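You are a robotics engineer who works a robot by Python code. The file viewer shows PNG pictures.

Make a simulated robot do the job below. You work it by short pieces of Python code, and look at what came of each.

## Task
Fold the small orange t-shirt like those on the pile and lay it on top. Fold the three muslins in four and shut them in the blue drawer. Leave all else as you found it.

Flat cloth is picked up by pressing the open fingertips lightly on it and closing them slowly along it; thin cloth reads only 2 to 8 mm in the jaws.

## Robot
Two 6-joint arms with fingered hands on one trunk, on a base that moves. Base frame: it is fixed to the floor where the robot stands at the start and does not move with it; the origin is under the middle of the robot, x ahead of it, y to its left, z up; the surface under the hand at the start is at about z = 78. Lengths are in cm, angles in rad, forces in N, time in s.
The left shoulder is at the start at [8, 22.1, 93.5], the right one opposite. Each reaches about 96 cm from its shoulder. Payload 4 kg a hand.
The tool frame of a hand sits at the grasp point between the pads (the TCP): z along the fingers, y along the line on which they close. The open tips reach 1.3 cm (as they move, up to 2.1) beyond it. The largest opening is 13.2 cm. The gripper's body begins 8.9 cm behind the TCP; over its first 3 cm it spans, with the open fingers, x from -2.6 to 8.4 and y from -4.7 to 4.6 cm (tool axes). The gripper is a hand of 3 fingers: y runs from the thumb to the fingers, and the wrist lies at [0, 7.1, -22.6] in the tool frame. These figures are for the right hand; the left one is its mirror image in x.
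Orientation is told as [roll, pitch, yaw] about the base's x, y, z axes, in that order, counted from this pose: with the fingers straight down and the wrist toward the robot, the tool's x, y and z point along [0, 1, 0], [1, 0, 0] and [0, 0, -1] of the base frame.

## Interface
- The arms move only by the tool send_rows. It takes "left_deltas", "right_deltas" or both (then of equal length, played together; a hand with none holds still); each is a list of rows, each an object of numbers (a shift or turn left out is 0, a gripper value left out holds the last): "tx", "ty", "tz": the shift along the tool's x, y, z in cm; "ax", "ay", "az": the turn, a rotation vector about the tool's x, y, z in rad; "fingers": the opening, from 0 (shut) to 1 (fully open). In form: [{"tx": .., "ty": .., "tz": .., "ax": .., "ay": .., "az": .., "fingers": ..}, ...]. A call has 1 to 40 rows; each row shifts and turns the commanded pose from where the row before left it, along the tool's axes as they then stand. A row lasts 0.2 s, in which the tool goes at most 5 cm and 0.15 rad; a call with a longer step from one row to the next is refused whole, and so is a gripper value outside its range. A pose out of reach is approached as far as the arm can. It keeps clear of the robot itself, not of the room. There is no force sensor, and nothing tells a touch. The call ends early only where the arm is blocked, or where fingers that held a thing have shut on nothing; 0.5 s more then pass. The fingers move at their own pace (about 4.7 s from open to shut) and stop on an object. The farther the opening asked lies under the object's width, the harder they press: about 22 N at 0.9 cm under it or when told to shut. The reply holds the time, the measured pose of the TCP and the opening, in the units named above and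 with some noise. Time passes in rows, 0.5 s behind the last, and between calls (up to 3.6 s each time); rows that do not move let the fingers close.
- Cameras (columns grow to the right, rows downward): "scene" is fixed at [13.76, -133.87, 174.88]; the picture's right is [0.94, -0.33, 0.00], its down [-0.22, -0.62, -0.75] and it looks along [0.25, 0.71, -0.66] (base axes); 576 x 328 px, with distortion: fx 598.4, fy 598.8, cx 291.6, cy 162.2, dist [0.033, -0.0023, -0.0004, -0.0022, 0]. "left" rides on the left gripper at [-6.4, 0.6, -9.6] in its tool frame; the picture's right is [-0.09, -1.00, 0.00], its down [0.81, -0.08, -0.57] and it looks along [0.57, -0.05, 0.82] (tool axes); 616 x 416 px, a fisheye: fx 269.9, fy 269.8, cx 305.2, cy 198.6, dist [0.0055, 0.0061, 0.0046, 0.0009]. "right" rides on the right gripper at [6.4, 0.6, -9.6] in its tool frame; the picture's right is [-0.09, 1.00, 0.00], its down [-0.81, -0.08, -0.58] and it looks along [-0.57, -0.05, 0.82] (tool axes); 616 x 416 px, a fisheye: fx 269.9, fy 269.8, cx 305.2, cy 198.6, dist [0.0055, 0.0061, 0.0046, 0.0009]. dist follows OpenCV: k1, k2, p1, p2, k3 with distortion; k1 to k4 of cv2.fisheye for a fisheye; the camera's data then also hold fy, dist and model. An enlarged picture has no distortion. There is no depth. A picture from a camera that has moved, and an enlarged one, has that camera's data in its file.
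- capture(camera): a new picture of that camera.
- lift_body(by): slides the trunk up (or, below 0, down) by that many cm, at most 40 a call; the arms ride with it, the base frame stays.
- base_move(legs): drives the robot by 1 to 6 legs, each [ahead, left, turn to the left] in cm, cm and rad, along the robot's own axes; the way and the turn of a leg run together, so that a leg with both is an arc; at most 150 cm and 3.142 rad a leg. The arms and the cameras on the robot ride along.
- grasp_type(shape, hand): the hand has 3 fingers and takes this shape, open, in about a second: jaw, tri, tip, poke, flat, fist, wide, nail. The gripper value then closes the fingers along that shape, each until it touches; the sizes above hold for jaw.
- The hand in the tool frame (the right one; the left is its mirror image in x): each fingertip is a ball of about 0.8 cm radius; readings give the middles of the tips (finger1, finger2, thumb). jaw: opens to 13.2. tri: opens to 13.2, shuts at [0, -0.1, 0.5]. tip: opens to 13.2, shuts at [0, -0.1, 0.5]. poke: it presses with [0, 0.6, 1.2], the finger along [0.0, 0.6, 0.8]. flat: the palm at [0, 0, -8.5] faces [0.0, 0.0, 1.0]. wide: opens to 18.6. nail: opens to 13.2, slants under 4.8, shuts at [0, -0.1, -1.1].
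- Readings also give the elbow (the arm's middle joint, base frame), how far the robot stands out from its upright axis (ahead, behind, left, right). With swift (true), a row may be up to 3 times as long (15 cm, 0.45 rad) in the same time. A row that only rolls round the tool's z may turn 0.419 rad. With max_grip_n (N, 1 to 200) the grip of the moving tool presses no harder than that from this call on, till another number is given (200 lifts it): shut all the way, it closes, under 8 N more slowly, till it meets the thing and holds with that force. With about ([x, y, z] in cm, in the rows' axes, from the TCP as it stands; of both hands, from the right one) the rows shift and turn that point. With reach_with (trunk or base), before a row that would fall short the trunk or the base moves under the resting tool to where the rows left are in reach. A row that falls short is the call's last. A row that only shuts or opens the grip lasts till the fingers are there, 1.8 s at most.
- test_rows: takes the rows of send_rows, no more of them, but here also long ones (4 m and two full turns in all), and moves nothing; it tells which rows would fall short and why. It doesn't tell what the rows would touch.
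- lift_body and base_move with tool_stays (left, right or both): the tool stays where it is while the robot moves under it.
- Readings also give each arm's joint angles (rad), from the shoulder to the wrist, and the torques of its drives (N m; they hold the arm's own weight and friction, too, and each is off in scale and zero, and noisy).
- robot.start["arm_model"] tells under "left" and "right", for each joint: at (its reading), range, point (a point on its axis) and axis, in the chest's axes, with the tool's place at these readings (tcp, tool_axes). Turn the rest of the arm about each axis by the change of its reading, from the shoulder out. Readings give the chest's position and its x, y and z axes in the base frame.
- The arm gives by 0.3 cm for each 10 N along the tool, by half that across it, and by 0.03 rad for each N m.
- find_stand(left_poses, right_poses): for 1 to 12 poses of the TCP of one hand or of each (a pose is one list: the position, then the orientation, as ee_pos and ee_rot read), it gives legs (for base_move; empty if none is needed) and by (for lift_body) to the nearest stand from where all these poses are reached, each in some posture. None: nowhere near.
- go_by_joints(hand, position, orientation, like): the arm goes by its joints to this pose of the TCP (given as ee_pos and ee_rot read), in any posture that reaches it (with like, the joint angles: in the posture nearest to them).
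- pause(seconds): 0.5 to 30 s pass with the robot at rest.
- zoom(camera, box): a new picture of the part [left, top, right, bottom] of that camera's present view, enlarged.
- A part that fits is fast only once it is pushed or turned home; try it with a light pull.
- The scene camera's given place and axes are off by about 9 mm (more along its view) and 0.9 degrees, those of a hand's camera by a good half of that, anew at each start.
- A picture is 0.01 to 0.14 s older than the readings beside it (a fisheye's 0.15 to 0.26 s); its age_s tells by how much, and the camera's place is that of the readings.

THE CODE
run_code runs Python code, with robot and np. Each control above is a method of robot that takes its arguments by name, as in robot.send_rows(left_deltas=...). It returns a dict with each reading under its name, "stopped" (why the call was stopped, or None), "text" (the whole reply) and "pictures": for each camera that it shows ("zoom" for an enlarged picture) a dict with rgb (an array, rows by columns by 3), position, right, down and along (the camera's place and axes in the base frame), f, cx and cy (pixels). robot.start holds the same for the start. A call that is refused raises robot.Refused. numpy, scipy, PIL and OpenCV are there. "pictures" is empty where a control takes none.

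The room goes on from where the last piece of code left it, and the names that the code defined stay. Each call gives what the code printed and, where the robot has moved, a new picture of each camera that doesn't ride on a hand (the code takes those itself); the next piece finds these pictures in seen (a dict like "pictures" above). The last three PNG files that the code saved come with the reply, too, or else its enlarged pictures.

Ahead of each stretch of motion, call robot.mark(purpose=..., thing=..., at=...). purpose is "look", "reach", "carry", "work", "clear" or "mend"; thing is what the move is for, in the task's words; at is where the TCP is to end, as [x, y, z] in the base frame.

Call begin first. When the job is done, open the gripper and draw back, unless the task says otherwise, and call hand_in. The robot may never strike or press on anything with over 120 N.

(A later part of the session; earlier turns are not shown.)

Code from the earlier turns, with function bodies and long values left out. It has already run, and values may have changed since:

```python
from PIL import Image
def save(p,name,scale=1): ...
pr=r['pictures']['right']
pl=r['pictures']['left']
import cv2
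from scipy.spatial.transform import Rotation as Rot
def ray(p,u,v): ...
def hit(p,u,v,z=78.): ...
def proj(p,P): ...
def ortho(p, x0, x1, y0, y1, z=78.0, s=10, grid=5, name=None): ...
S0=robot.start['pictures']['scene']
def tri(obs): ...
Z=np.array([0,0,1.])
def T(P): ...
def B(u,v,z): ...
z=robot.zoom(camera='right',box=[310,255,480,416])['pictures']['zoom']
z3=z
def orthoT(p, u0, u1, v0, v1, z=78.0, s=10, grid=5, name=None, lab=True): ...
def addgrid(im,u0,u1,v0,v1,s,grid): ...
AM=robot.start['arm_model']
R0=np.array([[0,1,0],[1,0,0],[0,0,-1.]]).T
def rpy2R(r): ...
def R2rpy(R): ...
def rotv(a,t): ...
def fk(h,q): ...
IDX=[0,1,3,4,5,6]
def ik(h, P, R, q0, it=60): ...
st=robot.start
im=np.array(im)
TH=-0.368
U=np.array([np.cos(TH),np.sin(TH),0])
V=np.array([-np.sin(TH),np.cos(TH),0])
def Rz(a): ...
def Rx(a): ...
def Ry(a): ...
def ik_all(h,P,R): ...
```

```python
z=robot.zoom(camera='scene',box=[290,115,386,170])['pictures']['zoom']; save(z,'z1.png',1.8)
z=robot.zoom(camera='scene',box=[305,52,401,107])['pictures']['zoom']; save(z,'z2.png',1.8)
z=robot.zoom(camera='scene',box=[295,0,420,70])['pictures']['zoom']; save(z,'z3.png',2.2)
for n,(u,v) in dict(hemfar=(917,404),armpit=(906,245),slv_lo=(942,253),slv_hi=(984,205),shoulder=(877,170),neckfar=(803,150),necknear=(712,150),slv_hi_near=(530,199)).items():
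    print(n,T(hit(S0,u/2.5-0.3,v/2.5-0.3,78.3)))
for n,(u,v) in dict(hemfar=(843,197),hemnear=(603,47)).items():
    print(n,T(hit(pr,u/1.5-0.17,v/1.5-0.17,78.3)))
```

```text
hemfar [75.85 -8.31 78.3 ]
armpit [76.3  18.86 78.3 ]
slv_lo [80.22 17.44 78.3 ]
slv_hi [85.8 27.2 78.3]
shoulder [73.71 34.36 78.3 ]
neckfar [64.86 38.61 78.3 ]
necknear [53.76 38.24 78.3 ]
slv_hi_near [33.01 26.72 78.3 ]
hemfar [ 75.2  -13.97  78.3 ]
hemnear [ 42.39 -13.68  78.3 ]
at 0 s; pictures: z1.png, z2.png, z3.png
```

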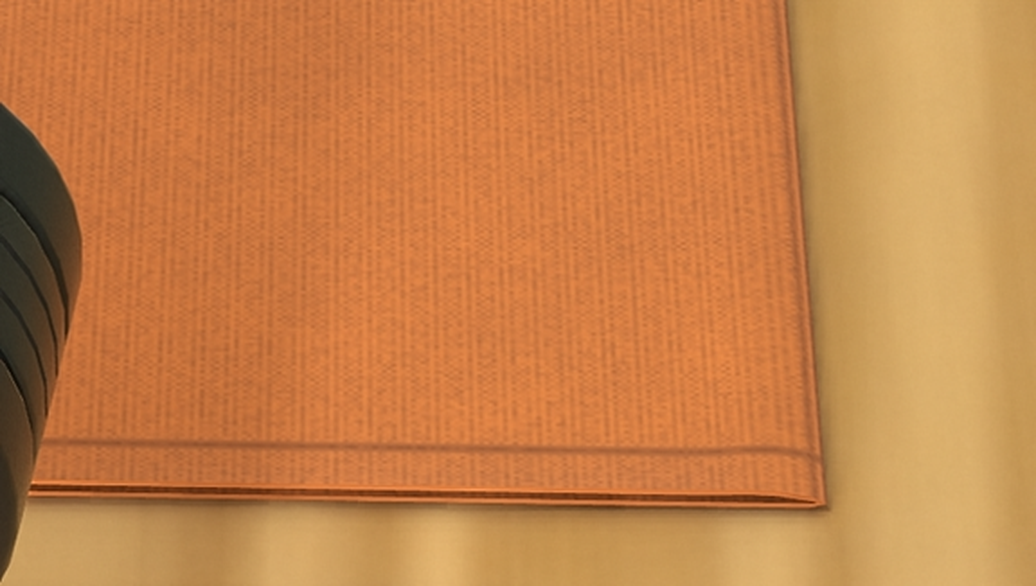

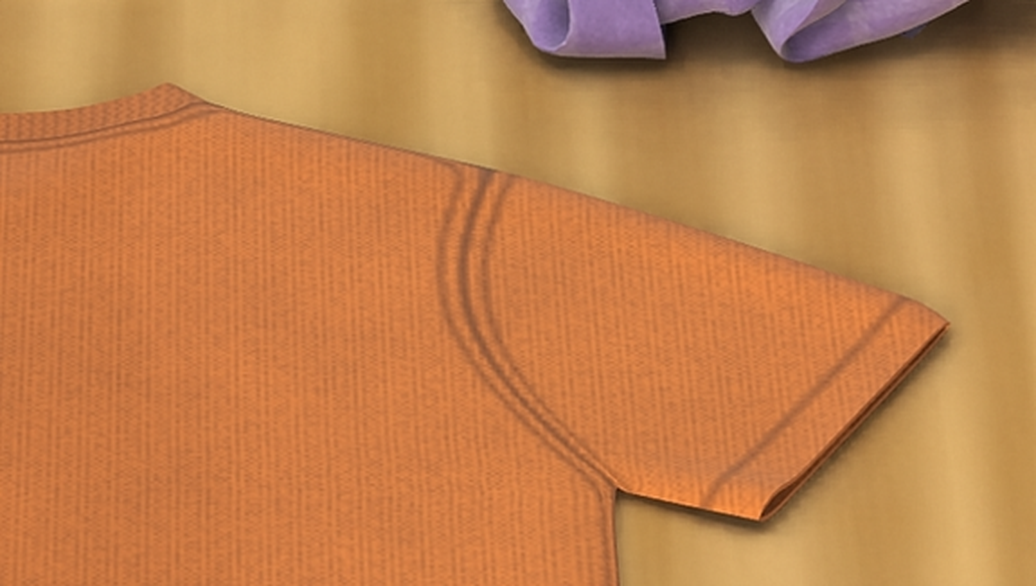

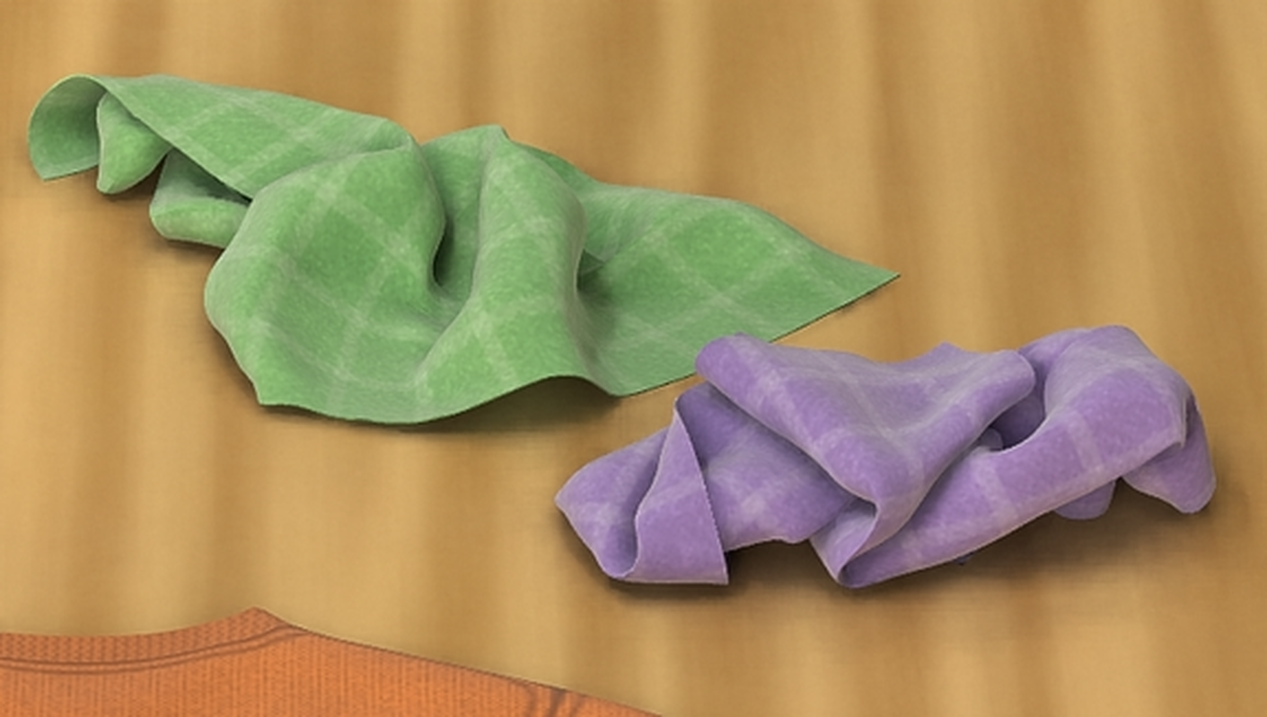

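```python
from scipy.spatial.transform import Slerp
from scipy.interpolate import PchipInterpolator
ST=dict(robot.start); CMD={}; LOG=[]
def upd(r):
    for k,v in r.items():
        if k!='pictures': ST[k]=v
    return r
def meas(h): return np.array(ST[h+'_ee_pos'],float), rpy2R(ST[h+'_ee_rot'])
def sync(hs=('left','right')):
    for h in hs: CMD[h]=meas(h)
sync()
def chest(): return np.array(ST['chest position'],float), np.array(ST['chest axes'],float).T
def fkb(h,q,ch=None):
    c,C=ch or chest(); p,R,pts,axs=fk(h,q); return C@p+c, C@R, pts@C.T+c
def torows(h,poses):
    P,R=CMD[h]; rows=[]
    for ps in poses:
        t=R.T@(ps[0]-P); a=Rot.from_matrix(R.T@ps[1]).as_rotvec()
        d=dict(tx=float(t[0]),ty=float(t[1]),tz=float(t[2]),ax=float(a[0]),ay=float(a[1]),az=float(a[2]))
        if len(ps)>2 and ps[2] is not None: d['fingers']=float(np.clip(ps[2],0,1))
        rows.append(d); P,R=ps[0],ps[1]
    return rows
def stepmax(rows):
    return (round(max(np.linalg.norm([r['tx'],r['ty'],r['tz']]) for r in rows),2), round(max(np.linalg.norm([r['ax'],r['ay'],r['az']]) for r in rows),3))
def check(h,poses,q0=None,ch=None,verbose=True):
    c,C=ch or chest(); q=np.array(ST[h+'_joint angles'] if q0 is None else q0,float); rg=np.array(AM[h]['range'])
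    qs=[];errs=[];el=[]
    for ps in poses:
        q,e=ik(h,C.T@(ps[0]-c),C.T@ps[1],q); qs.append(q.copy()); errs.append(e); el.append(fkb(h,q,(c,C))[2][3])
    qs=np.array(qs); mg=np.minimum(qs-rg[:,0],rg[:,1]-qs)[:,IDX].min(0)
    dq=np.abs(np.diff(qs,axis=0)).max() if len(qs)>1 else 0
    if verbose: print(h,'maxerr %.2f'%max(errs),'margins',np.round(mg,2),'dq %.2f'%dq,'elbow zmin %.1f'%np.array(el)[:,2].min(),'qend',np.round(qs[-1],2))
    return qs,max(errs),mg
def status():
    for h in ('left','right'):
        P,R=meas(h); Pc,Rc=CMD[h]
        print(h,'T',T(P),'err',T(P-Pc),'rot err %.3f'%np.linalg.norm(Rot.from_matrix(R.T@Rc).as_rotvec()),'gap',ST[h+'_finger_gap'],'q',np.round(ST[h+'_joint angles'],2))
    print('t',ST['time_s'],'chest',T(ST['chest position']),'stopped',ST['stopped'])
def go(left=None,right=None,**kw):
    d={}
    if left is not None: d['left']=list(left)
    if right is not None: d['right']=list(right)
    n=max(len(v) for v in d.values())
    for h in d:
        while len(d[h])<n: d[h].append((d[h][-1][0],d[h][-1][1],None))
    for i in range(0,n,40):
        a={h+'_deltas':torows(h,d[h][i:i+40]) for h in d}
        r=upd(robot.send_rows(**a,**kw))
        for h in d: CMD[h]=tuple(d[h][i:i+40][-1][:2])
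        if r['stopped']:
            print('STOPPED',r['stopped']); print(r['text']); sync(tuple(d)); break
    return r
def ease(n):
    s=np.arange(1,n+1)/n
    a=min(0.25,2.0/n)  # trapezoid
    vmax=1/(1-a)
    return np.where(s<a,vmax*s*s/(2*a),np.where(s>1-a,1-vmax*(1-s)**2/(2*a),vmax*(s-a/2)))
def jpath(h,qs,n,f=None):
    qs=np.array([ST[h+'_joint angles']]+list(qs),float)
    L=np.r_[0,np.cumsum(np.linalg.norm(np.diff(qs,axis=0),axis=1))]; L/=L[-1]
    sp=PchipInterpolator(L,qs)
    P0,Rr0,_=fkb(h,qs[0]); dP=CMD[h][0]-P0
    out=[]
    for s in ease(n):
        P,R,_=fkb(h,sp(s)); out.append((P+dP*(1-s),R,f))
    return out
def path(h,wps,n=None,vmax=4.0,wmax=0.13,start=None):
    # wps: list of (P,R[,f]); smooth curve through them
    P0,R0_=start or CMD[h]
    Ps=np.array([P0]+[w[0] for w in wps]); Rs=Rot.from_matrix([R0_]+[w[1] for w in wps])
    seg=np.maximum(np.maximum(np.linalg.norm(np.diff(Ps,axis=0),axis=1)/vmax,(Rs[:-1].inv()*Rs[1:]).magnitude()/wmax),1e-3)
    L=np.r_[0,np.cumsum(seg)]; tot=L[-1]; L/=tot
    if n is None: n=int(np.ceil(tot+min(2,tot/3)))
    n=max(n,1)
    sp=PchipInterpolator(L,Ps); sl=Slerp(L,Rs); out=[]
    for s in np.clip(ease(n),0,1):
        i=min(np.searchsorted(L,s-1e-9)-1,len(wps)-1); i=max(i,0)
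        out.append((sp(s),sl(s).as_matrix(),wps[i][2] if len(wps[i])>2 else None))
    return out
def both(wl,wr,**kw):
    n=max(len(path('left',wl,**kw)),len(path('right',wr,**kw)))
    return path('left',wl,n=n,**kw),path('right',wr,n=n,**kw)
def Rt(yaw,lean=0.,side=0.):
    # yaw in table frame; lean>0: fingers point toward +u; side>0: fingers point toward +v
    return Rz(TH)@Rx(side)@Ry(-lean)@Rz(yaw)@R0
def cap(c): return robot.capture(camera=c)['pictures'][c]
# left: draw back
Pl,Rl=CMD['left']
pp=path('left',[(np.array([20,24,45.]),rpy2R([0,-0.75,0]))],vmax=4.8)
qs,_,_=check('left',pp); print(stepmax(torows('left',pp)),len(pp))
for q in qs[::2]:
    p,R,pts=fkb('left',q); print(np.round(q,2),'elbow',T(pts[3]),'wrist',T(pts[5]),'tcp',T(p))
print(robot.test_rows(left_deltas=torows('left',pp))['text'])
```

```text
left maxerr 0.88 margins [1.05 0.07 0.   2.82 0.02 2.18] dq 0.31 elbow zmin 55.9 qend [ 0.82 -1.08  0.    2.57  0.04 -1.47 -0.82]
(np.float64(4.45), np.float64(0.021)) 14
[-0.    0.62  0.    0.94 -0.   -1.75 -0.  ] elbow [22.7  32.42 65.15] wrist [54.56 44.69 60.85] tcp [58.94 46.41 37.68]
[ 0.01  0.34  0.    1.41 -0.   -1.91 -0.01] elbow [14.51 29.36 59.42] wrist [46.48 41.88 61.76] tcp [51.65 43.9  38.77]
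[ 0.01  0.08  0.    1.78 -0.   -1.98 -0.02] elbow [ 5.89 26.05 56.43] wrist [37.27 38.68 62.75] tcp [43.33 41.04 40.01]
[ 0.03 -0.17  0.    2.08 -0.   -1.98 -0.03] elbow [-2.84 22.5  55.89] wrist [28.06 35.49 63.7 ] tcp [35.   38.18 41.26]
[ 0.06 -0.44  0.    2.32 -0.   -1.91 -0.06] elbow [-11.87  18.31  57.94] wrist [18.86 32.29 64.62] tcp [26.68 35.31 42.51]
[ 0.14 -0.75  0.    2.49  0.   -1.73 -0.14] elbow [-20.4   12.49  63.44] wrist [ 9.68 29.1  65.5 ] tcp [18.35 32.45 43.75]
[ 0.56 -1.04  0.    2.57  0.02 -1.49 -0.56] elbow [-18.82  -0.87  71.33] wrist [ 1.61 26.28 65.88] tcp [10.9  29.72 44.4 ]
left hand would fall short: row 12, 13, 14 (row 12: the arm would meet the robot's body; short by 2.8 cm and 0.017 rad; the last pose is in reach with the trunk moved by 45.0 cm; with reach_with the robot looks for a place from which the rows are in reach)
left fingertips at the last pose, as now bent (base frame): [[25.7, 22.8, 49.7], [25.7, 25.2, 49.7], [14.7, 24.0, 39.6]]
at 0 s; pictures: scene
```

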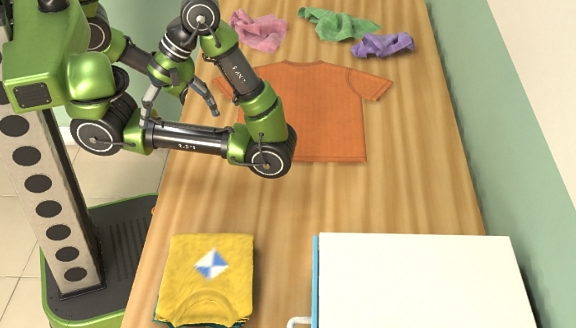

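```python
pp=jpath('left',[[0,-0.05,0,1.8,0,-1.9,0],[0,-0.72,0,2.35,0,-1.95,0]],15)
qs,_,_=check('left',pp); print(stepmax(torows('left',pp)),len(pp))
for q in qs[::2]:
    p,R,pts=fkb('left',q); print(np.round(q,2),'elbow',T(pts[3]),'wrist',T(pts[5]),'tcp',T(p))
print(robot.test_rows(left_deltas=torows('left',pp))['text'])
def chest_at(u,v,z): return B(u,v,z),Rz(TH)
def solve(h,P,R,ch,branch=None):
    c,C=ch; Pc=C.T@(P-c); Rc=C.T@R
    W=Pc+Rc@np.array([0,7.1,-22.6]); d=W-np.array(AM[h]['point'][1]); sg=1 if h=='left' else -1
    res=[]
    for q7 in (1.8,-1.8):
        q,e=ik(h,Pc,Rc,[sg*np.arctan2(d[1],d[0]),0.3,0,1.3,0,-1.3*sg,q7],it=50)
        res.append((e,q))
    return min(res,key=lambda a:a[0])[::-1]
for zs in (130,133.5):
  ch=chest_at(15,8,zs)
  for h,u,v,z,yaw in [('right',74,-10,79.5,-1.57),('right',74,-10,95,-1.57),('right',44,-10,79.5,-1.57),('right',44,-10,95,-1.57),('left',83,21,79.5,1.57),('left',83,21,95,1.57),('left',36,21,79.5,1.57),('left',52,21,95,1.57),('left',83,21,79.5,2.1),('left',52,21,95,2.1)]:
    q,e=solve(h,B(u,v,z),Rt(yaw),ch); print(zs,h,u,v,z,yaw,np.round(q,2),round(e,2),'elbow',T(fkb(h,q,ch)[2][3]))
```

```text
left maxerr 0.00 margins [1.87 0.43 0.22 2.86 0.06 3.  ] dq 0.14 elbow zmin 55.8 qend [-0.   -0.72  0.    2.35  0.   -1.95  0.  ]
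(np.float64(5.39), np.float64(0.04)) 15
[-0.    0.65  0.    0.88  0.   -1.72  0.  ] elbow [23.44 32.7  65.86] wrist [55.19 44.92 60.7 ] tcp [59.68 46.65 37.54]
[-0.    0.5   0.    1.12  0.   -1.78  0.  ] elbow [19.32 31.11 62.34] wrist [51.37 43.46 60.27] tcp [56.61 45.48 37.3 ]
[-0.    0.31  0.    1.38  0.   -1.83  0.  ] elbow [13.59 28.91 58.95] wrist [45.71 41.28 59.35] tcp [51.32 43.44 36.48]
[-0.    0.11  0.    1.62  0.   -1.87  0.  ] elbow [ 6.89 26.33 56.64] wrist [38.96 38.68 58.46] tcp [44.54 40.83 35.58]
[-0.   -0.1   0.    1.85  0.   -1.9   0.  ] elbow [-0.53 23.47 55.8 ] wrist [31.51 35.81 58.08] tcp [36.71 37.82 35.1 ]
[-0.   -0.34  0.    2.06  0.   -1.93  0.  ] elbow [-8.64 20.34 56.83] wrist [23.43 32.71 58.37] tcp [27.65 34.33 35.16]
[-0.   -0.59  0.    2.26  0.   -1.95  0.  ] elbow [-16.93  17.15  60.18] wrist [15.17 29.53 59.78] tcp [17.79 30.53 36.3 ]
[-0.   -0.72  0.    2.35  0.   -1.95  0.  ] elbow [-20.88  15.62  62.79] wrist [11.18 27.99 61.03] tcp [12.82 28.62 37.44]
every row is in reach
left fingertips at the last pose, as now bent (base frame): [[29.2, 20.9, 39.7], [29.2, 23.3, 39.7], [15.4, 22.1, 34.3]]
130 right 74 -10 79.5 -1.57 [ 0.06  0.38  0.    1.46 -2.42  1.81 -1.44] 0.0 elbow [ 40.09 -15.06  96.62]
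130 right 74 -10 95 -1.57 [ 0.06  0.52  0.    1.71 -2.3   2.01 -1.14] 2.7 elbow [ 44.8  -15.37  99.54]
130 right 44 -10 79.5 -1.57 [ 0.14 -0.43  0.    2.33 -2.4   1.92 -1.45] 0.0 elbow [ 10.82 -12.34  94.32]
130 right 44 -10 95 -1.57 [ 0.17 -0.14  0.    2.57 -2.1   2.01 -0.91] 8.94 elbow [ 21.52 -13.83  92.37]
130 left 83 21 79.5 1.57 [-0.03  0.65  0.    1.01  0.7  -1.62  1.66] 0.01 elbow [ 48.63  29.25 102.68]
130 left 83 21 95 1.57 [-0.03  0.74  0.    1.3   0.75 -1.91  1.92] 0.0 elbow [ 50.96  29.16 105.1 ]
130 left 36 21 79.5 1.57 [-0.15 -0.69  0.    2.47  0.69 -1.64  1.82] 0.0 elbow [ 2.19 33.34 98.56]
130 left 52 21 95 1.57 [-0.06  0.05  0.    2.44  0.92 -2.01  2.31] 5.9 elbow [28.59 29.76 92.8 ]
130 left 83 21 79.5 2.1 [-0.05  0.53  0.    1.21  0.58 -1.36  2.14] 0.0 elbow [45.15 28.94 99.77]
130 left 52 21 95 2.1 [-0.12 -0.04  0.    2.54  0.59 -1.96  2.6 ] 0.0 elbow [25.13 29.85 92.41]
133.5 right 74 -10 79.5 -1.57 [ 0.06  0.37  0.    1.37 -2.43  1.74 -1.5 ] 0.0 elbow [ 39.73 -15.04  99.93]
133.5 right 74 -10 95 -1.57 [ 0.06  0.48  0.    1.67 -2.34  2.01 -1.21] 0.94 elbow [ 43.36 -15.26 102.04]
133.5 right 44 -10 79.5 -1.57 [ 0.14 -0.45  0.    2.24 -2.42  1.84 -1.53] 0.0 elbow [ 10.18 -12.25  98.04]
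133.5 right 44 -10 95 -1.57 [ 0.16 -0.24  0.    2.57 -2.21  2.01 -1.08] 6.36 elbow [ 17.65 -13.24  96.2 ]
133.5 left 83 21 79.5 1.57 [-0.03  0.66  0.    0.89  0.7  -1.54  1.59] 0.01 elbow [ 48.89  29.24 106.43]
133.5 left 83 21 95 1.57 [-0.03  0.71  0.    1.26  0.73 -1.86  1.86] 0.01 elbow [ 50.08  29.19 107.64]
133.5 left 36 21 79.5 1.57 [-0.15 -0.69  0.    2.37  0.69 -1.56  1.76] 0.0 elbow [  2.02  33.36 102.18]
133.5 left 52 21 95 1.57 [-0.07 -0.03  0.    2.39  0.85 -2.01  2.19] 3.2 elbow [25.42 29.95 95.93]
133.5 left 83 21 79.5 2.1 [-0.05  0.53  0.    1.11  0.6  -1.27  2.08] 0.0 elbow [ 45.1   28.94 103.23]
133.5 left 52 21 95 2.1 [-0.12 -0.12  0.    2.49  0.56 -1.85  2.52] 0.0 elbow [21.95 30.23 95.84]
at 0 s; pictures: scene
```

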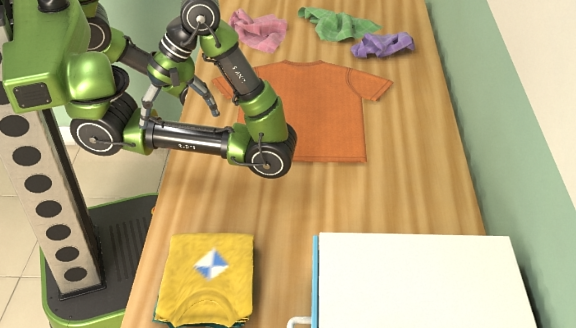

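```python
pp=jpath('left',[[0,-0.05,0,1.8,0,-1.9,0],[0,-0.72,0,2.35,0,-1.95,0]],17)
print(stepmax(torows('left',pp)))
robot.mark(purpose='reach',thing='orange t-shirt',at=[float(x) for x in pp[-1][0]])
r=go(left=pp); status()
if not r['stopped']:
    robot.mark(purpose='reach',thing='orange t-shirt',at=[float(x) for x in pp[-1][0]+np.array([0,0,40])])
    r=upd(robot.lift_body(by=40)); print(r['text']); sync()
```

```text
(np.float64(4.69), np.float64(0.035))
left T [12.76 28.56 37.44] err [-0.06 -0.06 -0.  ] rot err 0.005 gap 13.19 q [ 0.   -0.73  0.    2.35  0.   -1.94 -0.  ]
right T [ 34.16 -23.69  99.93] err [ 0.04 -0.02  0.03] rot err 0.000 gap 13.19 q [ 0.5   1.38  0.    2.22  0.35  2.01 -0.24]
t 4.8 chest [ 0.12 -0.02 93.48] stopped None
time_s: 10.5
left_ee_pos: [22.19, 22.0, 77.33]
left_ee_rot: [-0.002, -0.382, 0.0]
left_finger_gap: 13.19
left_shape: jaw
left_fingertips: [[-1.18, 7.4, 0.53], [1.19, 7.4, 0.44], [-0.02, -7.52, 0.44]]
left_joint angles: [0.002, -0.728, 0.0, 2.349, 0.002, -1.937, -0.003]
left_joint torques: [-0.5, -6.51, -1.28, 6.75, -0.1, -0.2, 0.03]
left_elbow: [-14.1, 22.0, 103.0]
right_ee_pos: [23.42, -34.41, 139.83]
right_ee_rot: [0.0, 0.005, -0.002]
right_finger_gap: 13.19
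right_shape: jaw
right_fingertips: [[1.17, 7.4, 0.45], [-1.19, 7.41, 0.5], [0.02, -7.46, 0.49]]
right_joint angles: [0.499, 1.382, 0.0, 2.225, 0.347, 2.011, -0.239]
right_joint torques: [0.14, 16.26, -0.41, -0.29, 0.05, -0.58, -0.06]
right_elbow: [41.0, -40.1, 130.2]
trunk travel left (down, up): [-58.7, 25.3]
robot x, y, heading: [0.11, 0.01, 0.006]
stands out: [49.0, 29.0, 29.0, 48.0]
chest position: [0.16, -0.09, 133.47]
chest axes: [[1.0, 0.0, -0.0012], [0.0, 1.0, 0.0007], [0.0012, -0.0007, 1.0]]
at 10 s; pictures: scene
```

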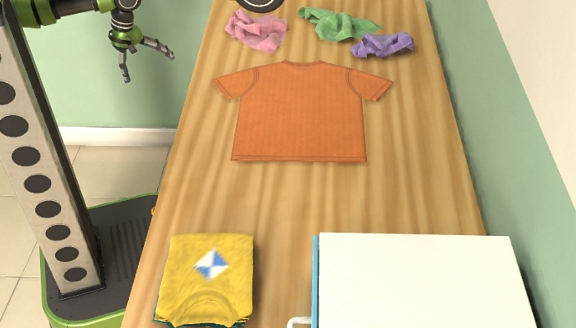

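```python
S1=cap('scene'); R1=cap('right'); L1=cap('left')
Zs=robot.zoom(camera='scene',box=[200,40,410,170])['pictures']['zoom']
Zp=robot.zoom(camera='scene',box=[215,0,311,60])['pictures']['zoom']
Zm=robot.zoom(camera='scene',box=[295,0,420,70])['pictures']['zoom']
Zpile=robot.zoom(camera='scene',box=[140,220,330,328])['pictures']['zoom']
save(R1,'r1.png',1.6); save(L1,'l1.png',1.6); save(Zp,'z1.png',1.8)
chF=chest_at(11,8,133.5)
for h,u,v,z,yaw in [('right',70,-12,96,-1.75),('left',76,22,96,1.9)]:
    sg=1 if h=='left' else -1
    c,C=chF; P=B(u,v,z); R=Rt(yaw)
    q,e=ik(h,C.T@(P-c),C.T@R,[0,0.4,0,1.4,0.7,-1.7,1.8]); print(h,np.round(q,2),e)
    globals()['qready_'+h]=q
for s in np.linspace(0,1,9):
    q=np.array(ST['right_joint angles'])*(1-s)+qready_right*s
    p,R,pts=fkb('right',q); print(np.round(q,2),np.round(p,1),np.round(R[:,2],2))
```

```text
right [ 0.1   0.46  0.    1.73  0.78 -1.99  2.05] 0.001014038180760844
left [-0.03  0.58  0.    1.53  0.66 -1.77  2.18] 0.0008076942768123929
[ 0.5   1.38  0.    2.22  0.35  2.01 -0.24] [ 23.1 -34.3 140. ] [-0.  0. -1.]
[0.45 1.27 0.   2.16 0.4  1.51 0.05] [ 16.  -36.2 146.6] [-0.62 -0.08 -0.78]
[0.4  1.15 0.   2.1  0.45 1.01 0.33] [ 17.6 -40.1 158.3] [-0.94 -0.27 -0.2 ]
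[0.35 1.04 0.   2.04 0.51 0.51 0.62] [ 30.6 -44.2 167.8] [-0.74 -0.51  0.45]
[0.3  0.92 0.   1.98 0.56 0.01 0.91] [ 51.2 -45.1 167.6] [-0.08 -0.65  0.76]
[ 0.25  0.81  0.    1.91  0.62 -0.49  1.19] [ 70.7 -40.9 154.7] [ 0.63 -0.57  0.53]
[ 0.2   0.69  0.    1.85  0.67 -0.99  1.48] [ 79.8 -32.6 132.8] [ 0.94 -0.32 -0.1 ]
[ 0.15  0.58  0.    1.79  0.72 -1.49  1.77] [ 74.7 -24.2 110.5] [ 0.67 -0.06 -0.74]
[ 0.1   0.46  0.    1.73  0.78 -1.99  2.05] [ 59.1 -20.1  95.9] [-0.  0. -1.]
at 10 s; pictures: r1.png, l1.png, z1.png
```

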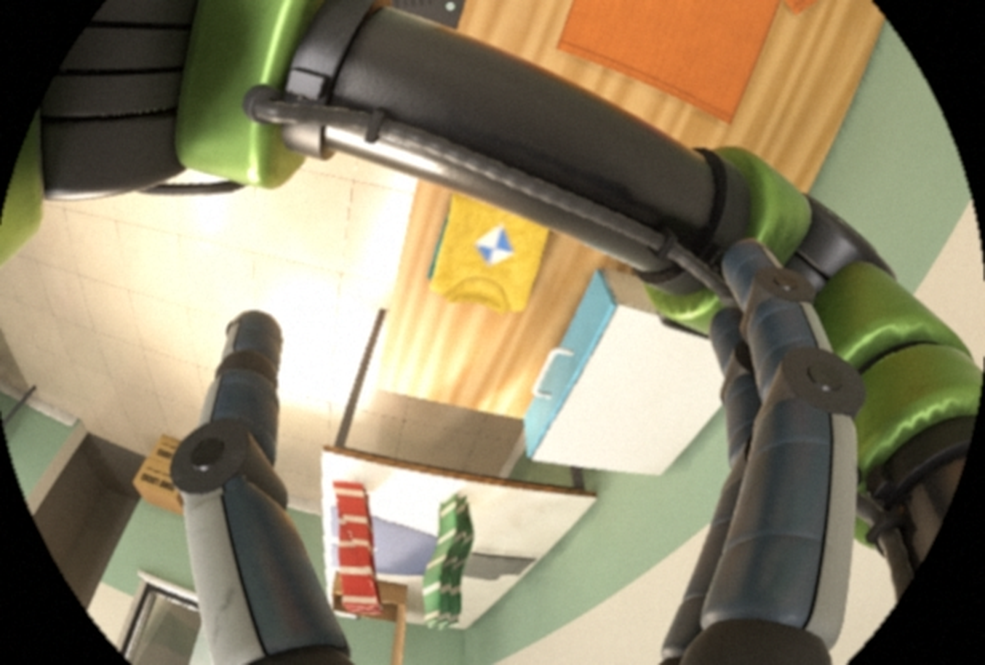

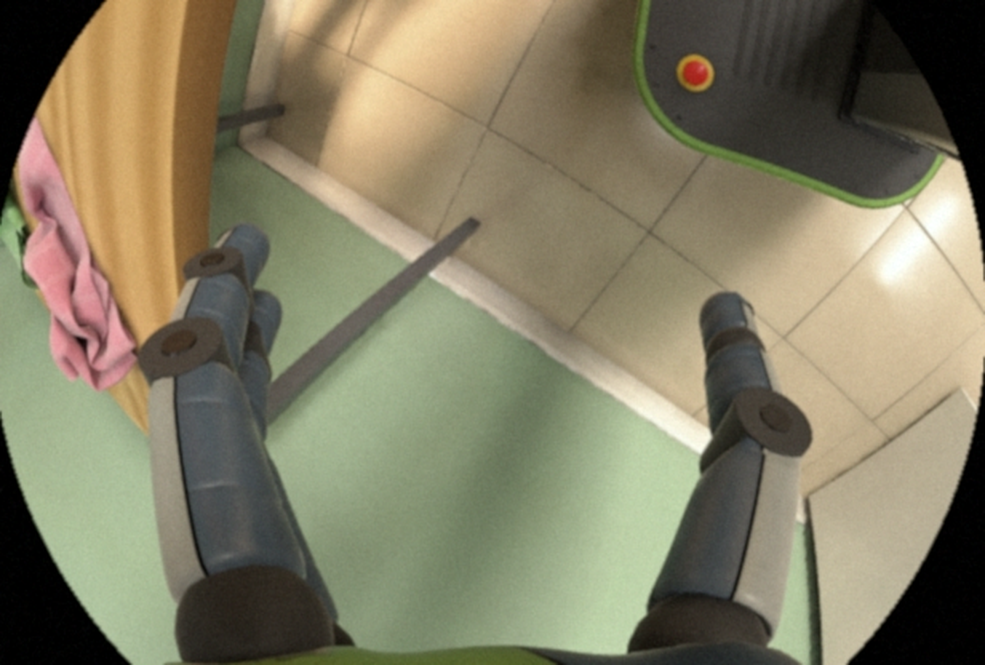

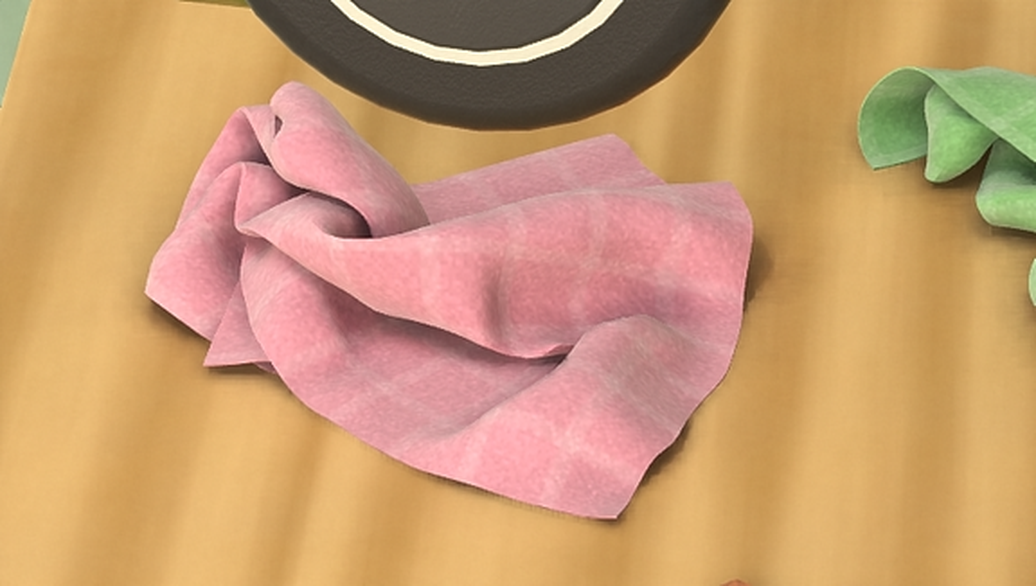

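```python
def handpts(h,P,R,gap=13.2):
    sx=1 if h=='right' else -1
    g=gap/2+0.85
    L=np.array([[1.2,g,0.5,0.9],[-1.2,g,0.5,0.9],[0,-g,0.5,0.9],[0,max(g,3)+0.3,-4,1.8],[0,-max(g,3)-0.3,-4,1.2],[6.4*sx,0.6,-10.2,2.3],[0,0,-12,4.7],[0,3.5,-17,4.5],[0,7.1,-22.6,5.5]])
    return L[:,:3]@R.T+P, L[:,3]
def tableclear(pts,rad):
    t=T(pts); du=np.maximum(26-t[:,0],0); dz=np.maximum(t[:,2]-78,0)
    return (np.hypot(du,dz)-rad).min()
ppl=jpath('left',[[0,-0.48,0,2.52,0.1,-1.9,0.35],[0,0.0,0,2.25,0.4,-1.85,1.2],qready_left],22,f=0.4)
qs,_,_=check('left',ppl); print(stepmax(torows('left',ppl)))
for ps in ppl: print(T(ps[0]),round(tableclear(*handpts('left',ps[0],ps[1])),1))
print(robot.test_rows(left_deltas=torows('left',ppl))['text'])
print(T(hit(L1,474/1.6,222/1.6,0)),T(hit(L1,283/1.6,108/1.6,0)))
for n,a,b in [('hemfar',(843/1.5,197/1.5),(731/1.6,123/1.6)),('hemnear',(603/1.5,47/1.5),(557/1.6,48/1.6)),('print',(469/1.5,398/1.5),(494/1.6,245/1.6))]:
    X,r=tri([(pr,*a),(R1,*b)]); print(n,T(X),r)
```

```text
left maxerr 0.01 margins [1.84 0.45 0.05 2.2  0.07 0.82] dq 0.12 elbow zmin 95.8 qend [-0.03  0.58  0.    1.53  0.66 -1.77  2.18]
(np.float64(6.57), np.float64(0.176))
[14.31 29.18 78.36] 4.7
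[18.47 31.03 81.66] 6.3
[22.98 33.05 85.98] 7.1
[26.4  34.58 89.35] 5.7
[29.05 35.73 91.33] 6.7
[31.38 36.63 92.63] 8.0
[33.51 37.33 93.42] 9.0
[35.51 37.87 93.83] 9.7
[37.43 38.29 94.02] 10.3
[39.28 38.62 94.14] 10.8
[41.09 38.92 94.35] 11.5
[42.86 39.2  94.75] 12.3
[44.59 39.37 95.07] 13.1
[46.28 39.41 95.28] 13.8
[47.91 39.32 95.41] 14.3
[49.47 39.1  95.48] 14.8
[50.95 38.77 95.53] 15.3
[52.32 38.32 95.57] 15.6
[53.59 37.78 95.64] 15.9
[54.73 37.14 95.74] 16.2
[55.5  36.61 95.86] 16.4
[55.74 36.43 95.9 ] 16.5
every row is in reach
left fingertips at the last pose, as now bent (base frame): [[63.9, 21.4, 95.4], [61.7, 20.7, 95.4], [67.6, 7.0, 95.5]]
[30.64 69.66  0.  ] [94.55 69.84  0.  ]
hemfar [ 75.27 -13.9   78.3 ] [0.07 0.07]
hemnear [ 41.86 -13.83  79.98] [0.07 0.07]
print [ 41.92 -48.21  81.8 ] [0.17 0.17]
at 10 s; pictures: scene
```

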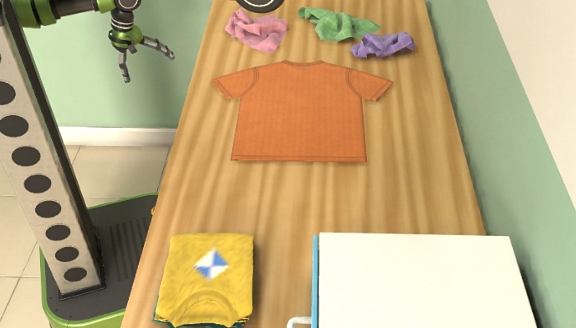

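```python
def retime(h,dense,n=None,vmax=4.2,wmax=0.135,start=None):
    P0,R0_=start or CMD[h]
    Ps=np.array([P0]+[d[0] for d in dense]); Rs=Rot.from_matrix([R0_]+[d[1] for d in dense])
    seg=np.maximum(np.maximum(np.linalg.norm(np.diff(Ps,axis=0),axis=1)/vmax,(Rs[:-1].inv()*Rs[1:]).magnitude()/wmax),1e-6)
    L=np.r_[0,np.cumsum(seg)]; tot=L[-1]; L/=tot
    if n is None: n=max(1,int(np.ceil(tot+min(2,tot/3))))
    sl=Slerp(L,Rs); out=[]
    for s in np.clip(ease(n),0,1):
        i=int(np.clip(np.searchsorted(L,s-1e-9)-1,0,len(dense)-1))
        out.append((np.array([np.interp(s,L,Ps[:,k]) for k in range(3)]),sl(s).as_matrix(),dense[i][2] if len(dense[i])>2 else None))
    return out
_path=path
def path(h,wps,n=None,vmax=4.2,wmax=0.135,start=None):
    return retime(h,_path(h,wps,n=120,vmax=vmax,wmax=wmax,start=start),n=n,vmax=vmax,wmax=wmax,start=start)
def mark(p,thing,P): robot.mark(purpose=p,thing=thing,at=[round(float(x),1) for x in P])
def base_to(u,v,th=None,**kw):
    th=TH if th is None else th
    x,y,hd=ST['robot x, y, heading']; Pg=B(u,v,0); d=Rz(-hd)@np.array([Pg[0]-x,Pg[1]-y,0]); a=th-hd
    # leg is an arc: undo the chord
    if abs(a)>1e-3:
        d=Rz(-a/2)@d*(a/2)/np.sin(a/2)
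    r=upd(robot.base_move(legs=[[float(d[0]),float(d[1]),float(a)]],**kw)); sync()
    x,y,hd=ST['robot x, y, heading']; print('base',T([x,y,0]),'hd',round(hd-TH,3),r['stopped'])
    return r
ppl=retime('left',jpath('left',[[0,-0.48,0,2.52,0.1,-1.9,0.35],[0,0.0,0,2.25,0.4,-1.85,1.2],qready_left],150,f=0.4))
print(len(ppl),stepmax(torows('left',ppl)))
mark('reach','orange t-shirt',B(76,20,96))
r=go(left=ppl); status(); TIP=[(ST['left_finger_gap'],ST['left_fingertips'])]; print(TIP)
if not r['stopped']:
    base_to(11,6)
    mark('reach','orange t-shirt',B(71,-11,94))
    try:
        r=upd(robot.go_by_joints(hand='right',position=[float(x) for x in B(71,-11,94)],orientation=[float(x) for x in R2rpy(Rt(-1.7))],like=[float(x) for x in qready_right])); sync()
        print(r['text'])
    except robot.Refused as e: print('refused',e)
status()
```

```text
21 (np.float64(4.09), np.float64(0.132))
left T [55.79 36.58 95.94] err [0.04 0.15 0.04] rot err 0.006 gap 5.34 q [-0.02  0.57  0.    1.55  0.66 -1.78  2.19]
right T [ 34.22 -23.68 139.89] err [-0.01 -0.    0.06] rot err 0.000 gap 13.19 q [ 0.51  1.39  0.    2.23  0.35  2.   -0.25]
t 15.9 chest [  0.41   0.05 133.47] stopped None
[(5.34, [[-1.2, 3.44, 0.53], [1.17, 3.45, 0.49], [-0.03, -3.58, 0.46]])]
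base [11.08  5.9   0.  ] hd -0.007 None
time_s: 26.7
left_ee_pos: [78.27, -9.11, 95.9]
left_ee_rot: [0.005, -0.003, 1.532]
left_finger_gap: 5.34
left_shape: jaw
left_fingertips: [[-1.2, 3.44, 0.53], [1.17, 3.45, 0.49], [-0.03, -3.58, 0.46]]
left_joint angles: [-0.024, 0.572, 0.0, 1.55, 0.661, -1.784, 2.189]
left_joint torques: [-0.49, 16.3, -1.21, 6.48, 0.32, 0.24, -0.07]
left_elbow: [49.6, 10.1, 104.0]
right_ee_pos: [62.29, -35.82, 94.03]
right_ee_rot: [0.0, 0.0, -2.065]
right_finger_gap: 13.19
right_shape: jaw
right_fingertips: [[1.17, 7.4, 0.45], [-1.19, 7.41, 0.5], [0.02, -7.46, 0.49]]
right_joint angles: [0.03, 0.459, 0.0, 1.682, 0.757, -1.941, 2.019]
right_joint torques: [0.75, 16.34, -0.56, 6.86, 0.41, 0.13, -0.04]
right_elbow: [30.2, -29.8, 101.5]
trunk travel left (down, up): [-58.7, 25.3]
robot x, y, heading: [12.46, 1.52, -0.375]
stands out: [74.0, 29.0, 29.0, 30.0]
chest position: [12.81, 1.34, 133.47]
chest axes: [[0.9313, -0.3641, -0.0033], [0.3641, 0.9314, 0.0001], [0.003, -0.0013, 1.0]]
left T [76.31 19.66 95.9 ] err [0. 0. 0.] rot err 0.000 gap 5.34 q [-0.02  0.57  0.    1.55  0.66 -1.78  2.19]
right T [ 71.01 -11.01  94.03] err [0. 0. 0.] rot err 0.000 gap 13.19 q [ 0.03  0.46  0.    1.68  0.76 -1.94  2.02]
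t 26.7 chest [ 11.47   5.86 133.47] stopped None
at 27 s; pictures: scene
```

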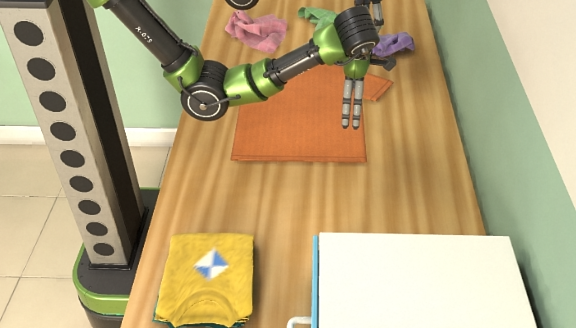

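```python
R2=cap('right'); L2=cap('left'); S2=cap('scene')
save(R2,'r1.png',1.6); save(L2,'l1.png',1.6)
a=orthoT(R2,25,95,-30,45,z=78.4,s=10,grid=5); b=orthoT(L2,25,95,-30,45,z=78.4,s=10,grid=5)
Image.fromarray(np.hstack([b,a])).save('o1.png')
Zh=robot.zoom(camera='scene',box=[305,70,401,135])['pictures']['zoom']
```

```text
at 27 s; pictures: r1.png, l1.png, o1.png
```

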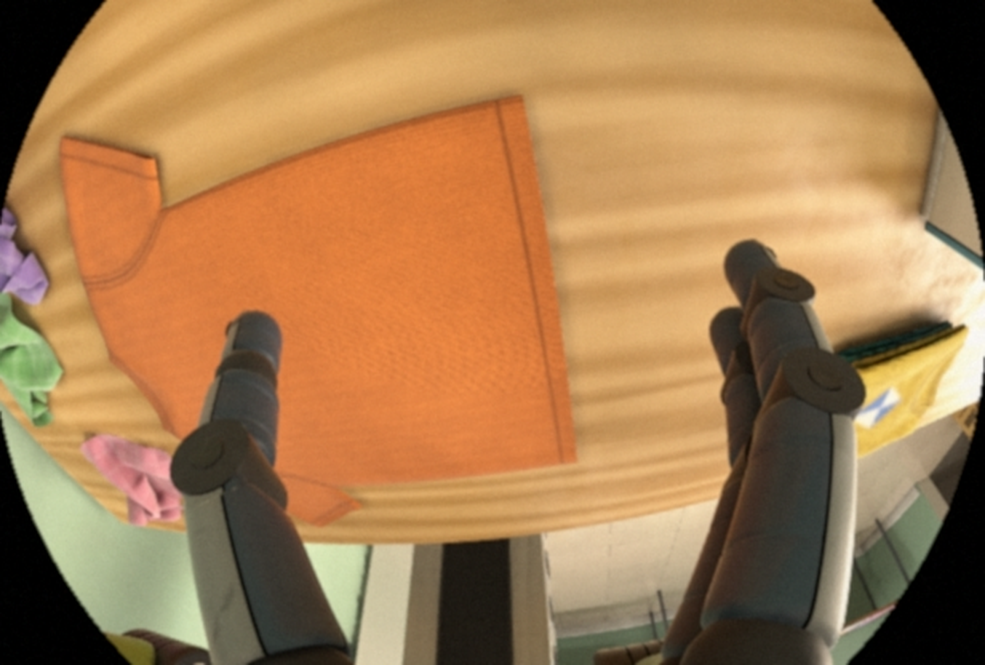

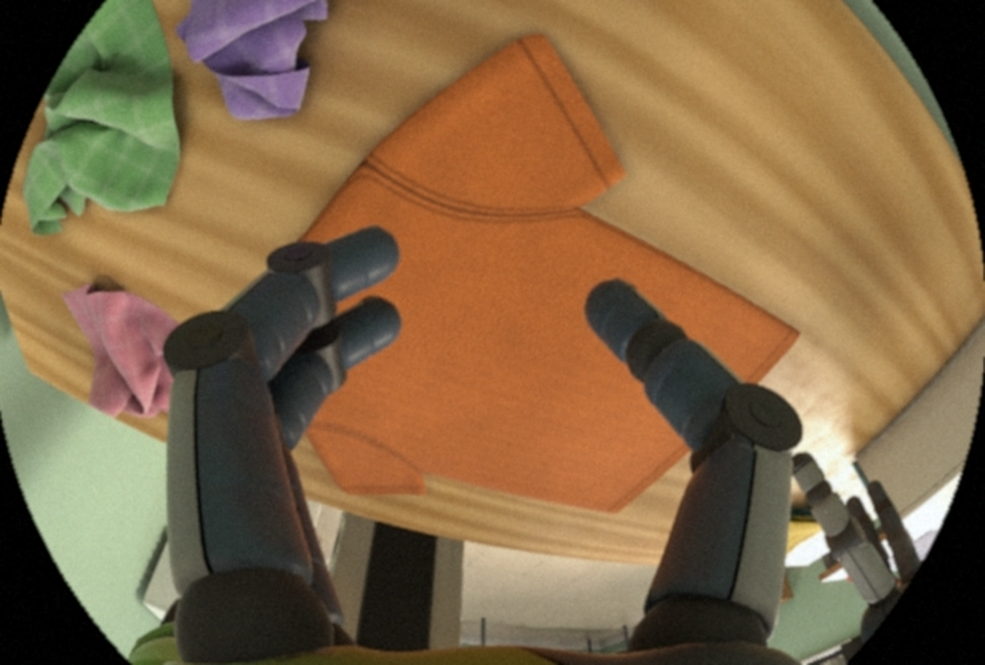

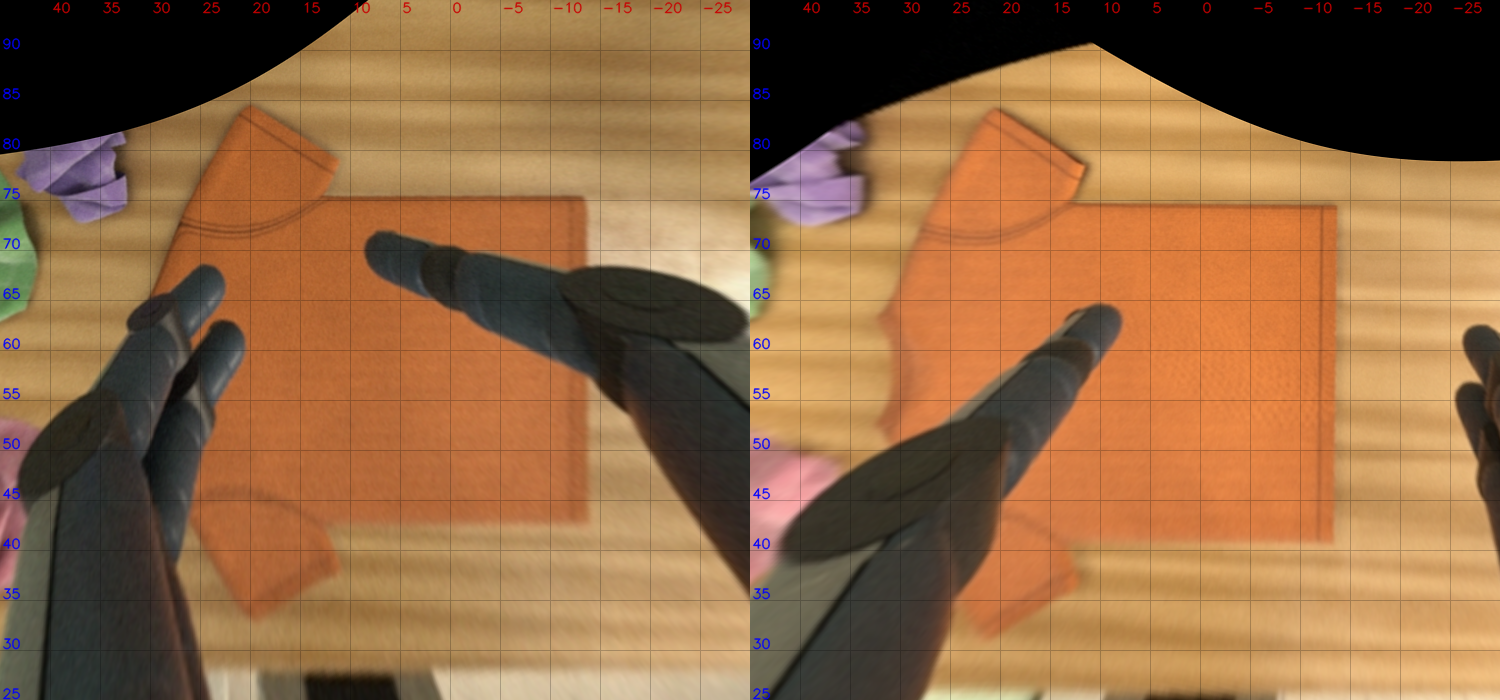

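```python
PICS=dict(pr=pr,R1=R1,R2=R2,L2=L2,S1=S1)
k=1.6
guess={
'R2':dict(hemfar=(523/k,96/k),hemnear=(577/k,462/k),pitfar=(162/k,208/k),lofar=(156/k,157/k),hifar=(61/k,137/k),neckfar=(108/k,358/k),lonear=(361/k,506/k),hinear=(319/k,527/k),drbot=(926/k,222/k)),
'L2':dict(hemfar=(799/k,331/k),hemnear=(617/k,513/k),pitfar=(582/k,207/k),lofar=(626/k,176/k),hifar=(541/k,33/k),lonear=(424/k,493/k),hinear=(346/k,493/k),pinkc=(64/k,294/k),purc=(300/k,112/k)),
'S1':dict(hemfar=(366.5,161.5),hemnear=(231.5,159.5),pitfar=(362,98),lofar=(376.5,101),hifar=(393,82),neckfar=(321,60),lonear=(225,99),hinear=(211.5,79.5),pinkc=(272,52),purc=(366.5,57.5),prt=(211,264.5),drtop=(319.5,233)),
'pr':dict(hemfar=(562,131),hemnear=(402,31),prt=(312.5,265),drbot=(416,272),drtop=(440,327)),
'R1':dict(hemfar=(731/k,123/k),hemnear=(557/k,48/k),prt=(494/k,245/k),drbot=(598/k,271/k),drtop=(618/k,305/k),lofar=(794/k,14/k))}
def montage(items,half=10,sc=8,cols=8,name='m.png'):
    tiles=[]
    for lab,p,(u,v) in items:
        M=np.array([[1/sc,0,u-half],[0,1/sc,v-half]])
        t=cv2.warpAffine(p['rgb'],M,(2*half*sc,2*half*sc),flags=cv2.INTER_CUBIC|cv2.WARP_INVERSE_MAP)
        t=np.ascontiguousarray(t); c=half*sc
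        for d in (-1,1):
            cv2.line(t,(c+d*6,c),(c+d*30,c),(0,0,255),1); cv2.line(t,(c,c+d*6),(c,c+d*30),(0,0,255),1)
        cv2.putText(t,lab,(2,12),0,0.45,(255,255,255),1,cv2.LINE_AA); t[-1]=0; t[:,-1]=0
        tiles.append(t)
    while len(tiles)%cols: tiles.append(np.zeros_like(tiles[0]))
    Image.fromarray(np.vstack([np.hstack(tiles[i:i+cols]) for i in range(0,len(tiles),cols)])).save(name)
montage([(a+' '+b,PICS[a],uv) for a in guess for b,uv in guess[a].items()])
def tipsdraw(p,h,name):
    P,R=meas(h); im=np.array(Image.fromarray(p['rgb']).resize((616*2,416*2),Image.LANCZOS))
    for t in ST[h+'_fingertips']:
        X=P+R@np.array(t); a=proj(p,X)[0]*2+0.5; rr=0.8/np.linalg.norm(X-p['position'])*270*2
        cv2.circle(im,(int(round(a[0])),int(round(a[1]))),int(rr),(255,255,0),1,cv2.LINE_AA)
    return im
Image.fromarray(np.vstack([tipsdraw(L2,'left',0)[200:520],tipsdraw(R2,'right',0)[220:520]])).save('t.png')
```

```text
at 27 s; pictures: m.png, t.png
```

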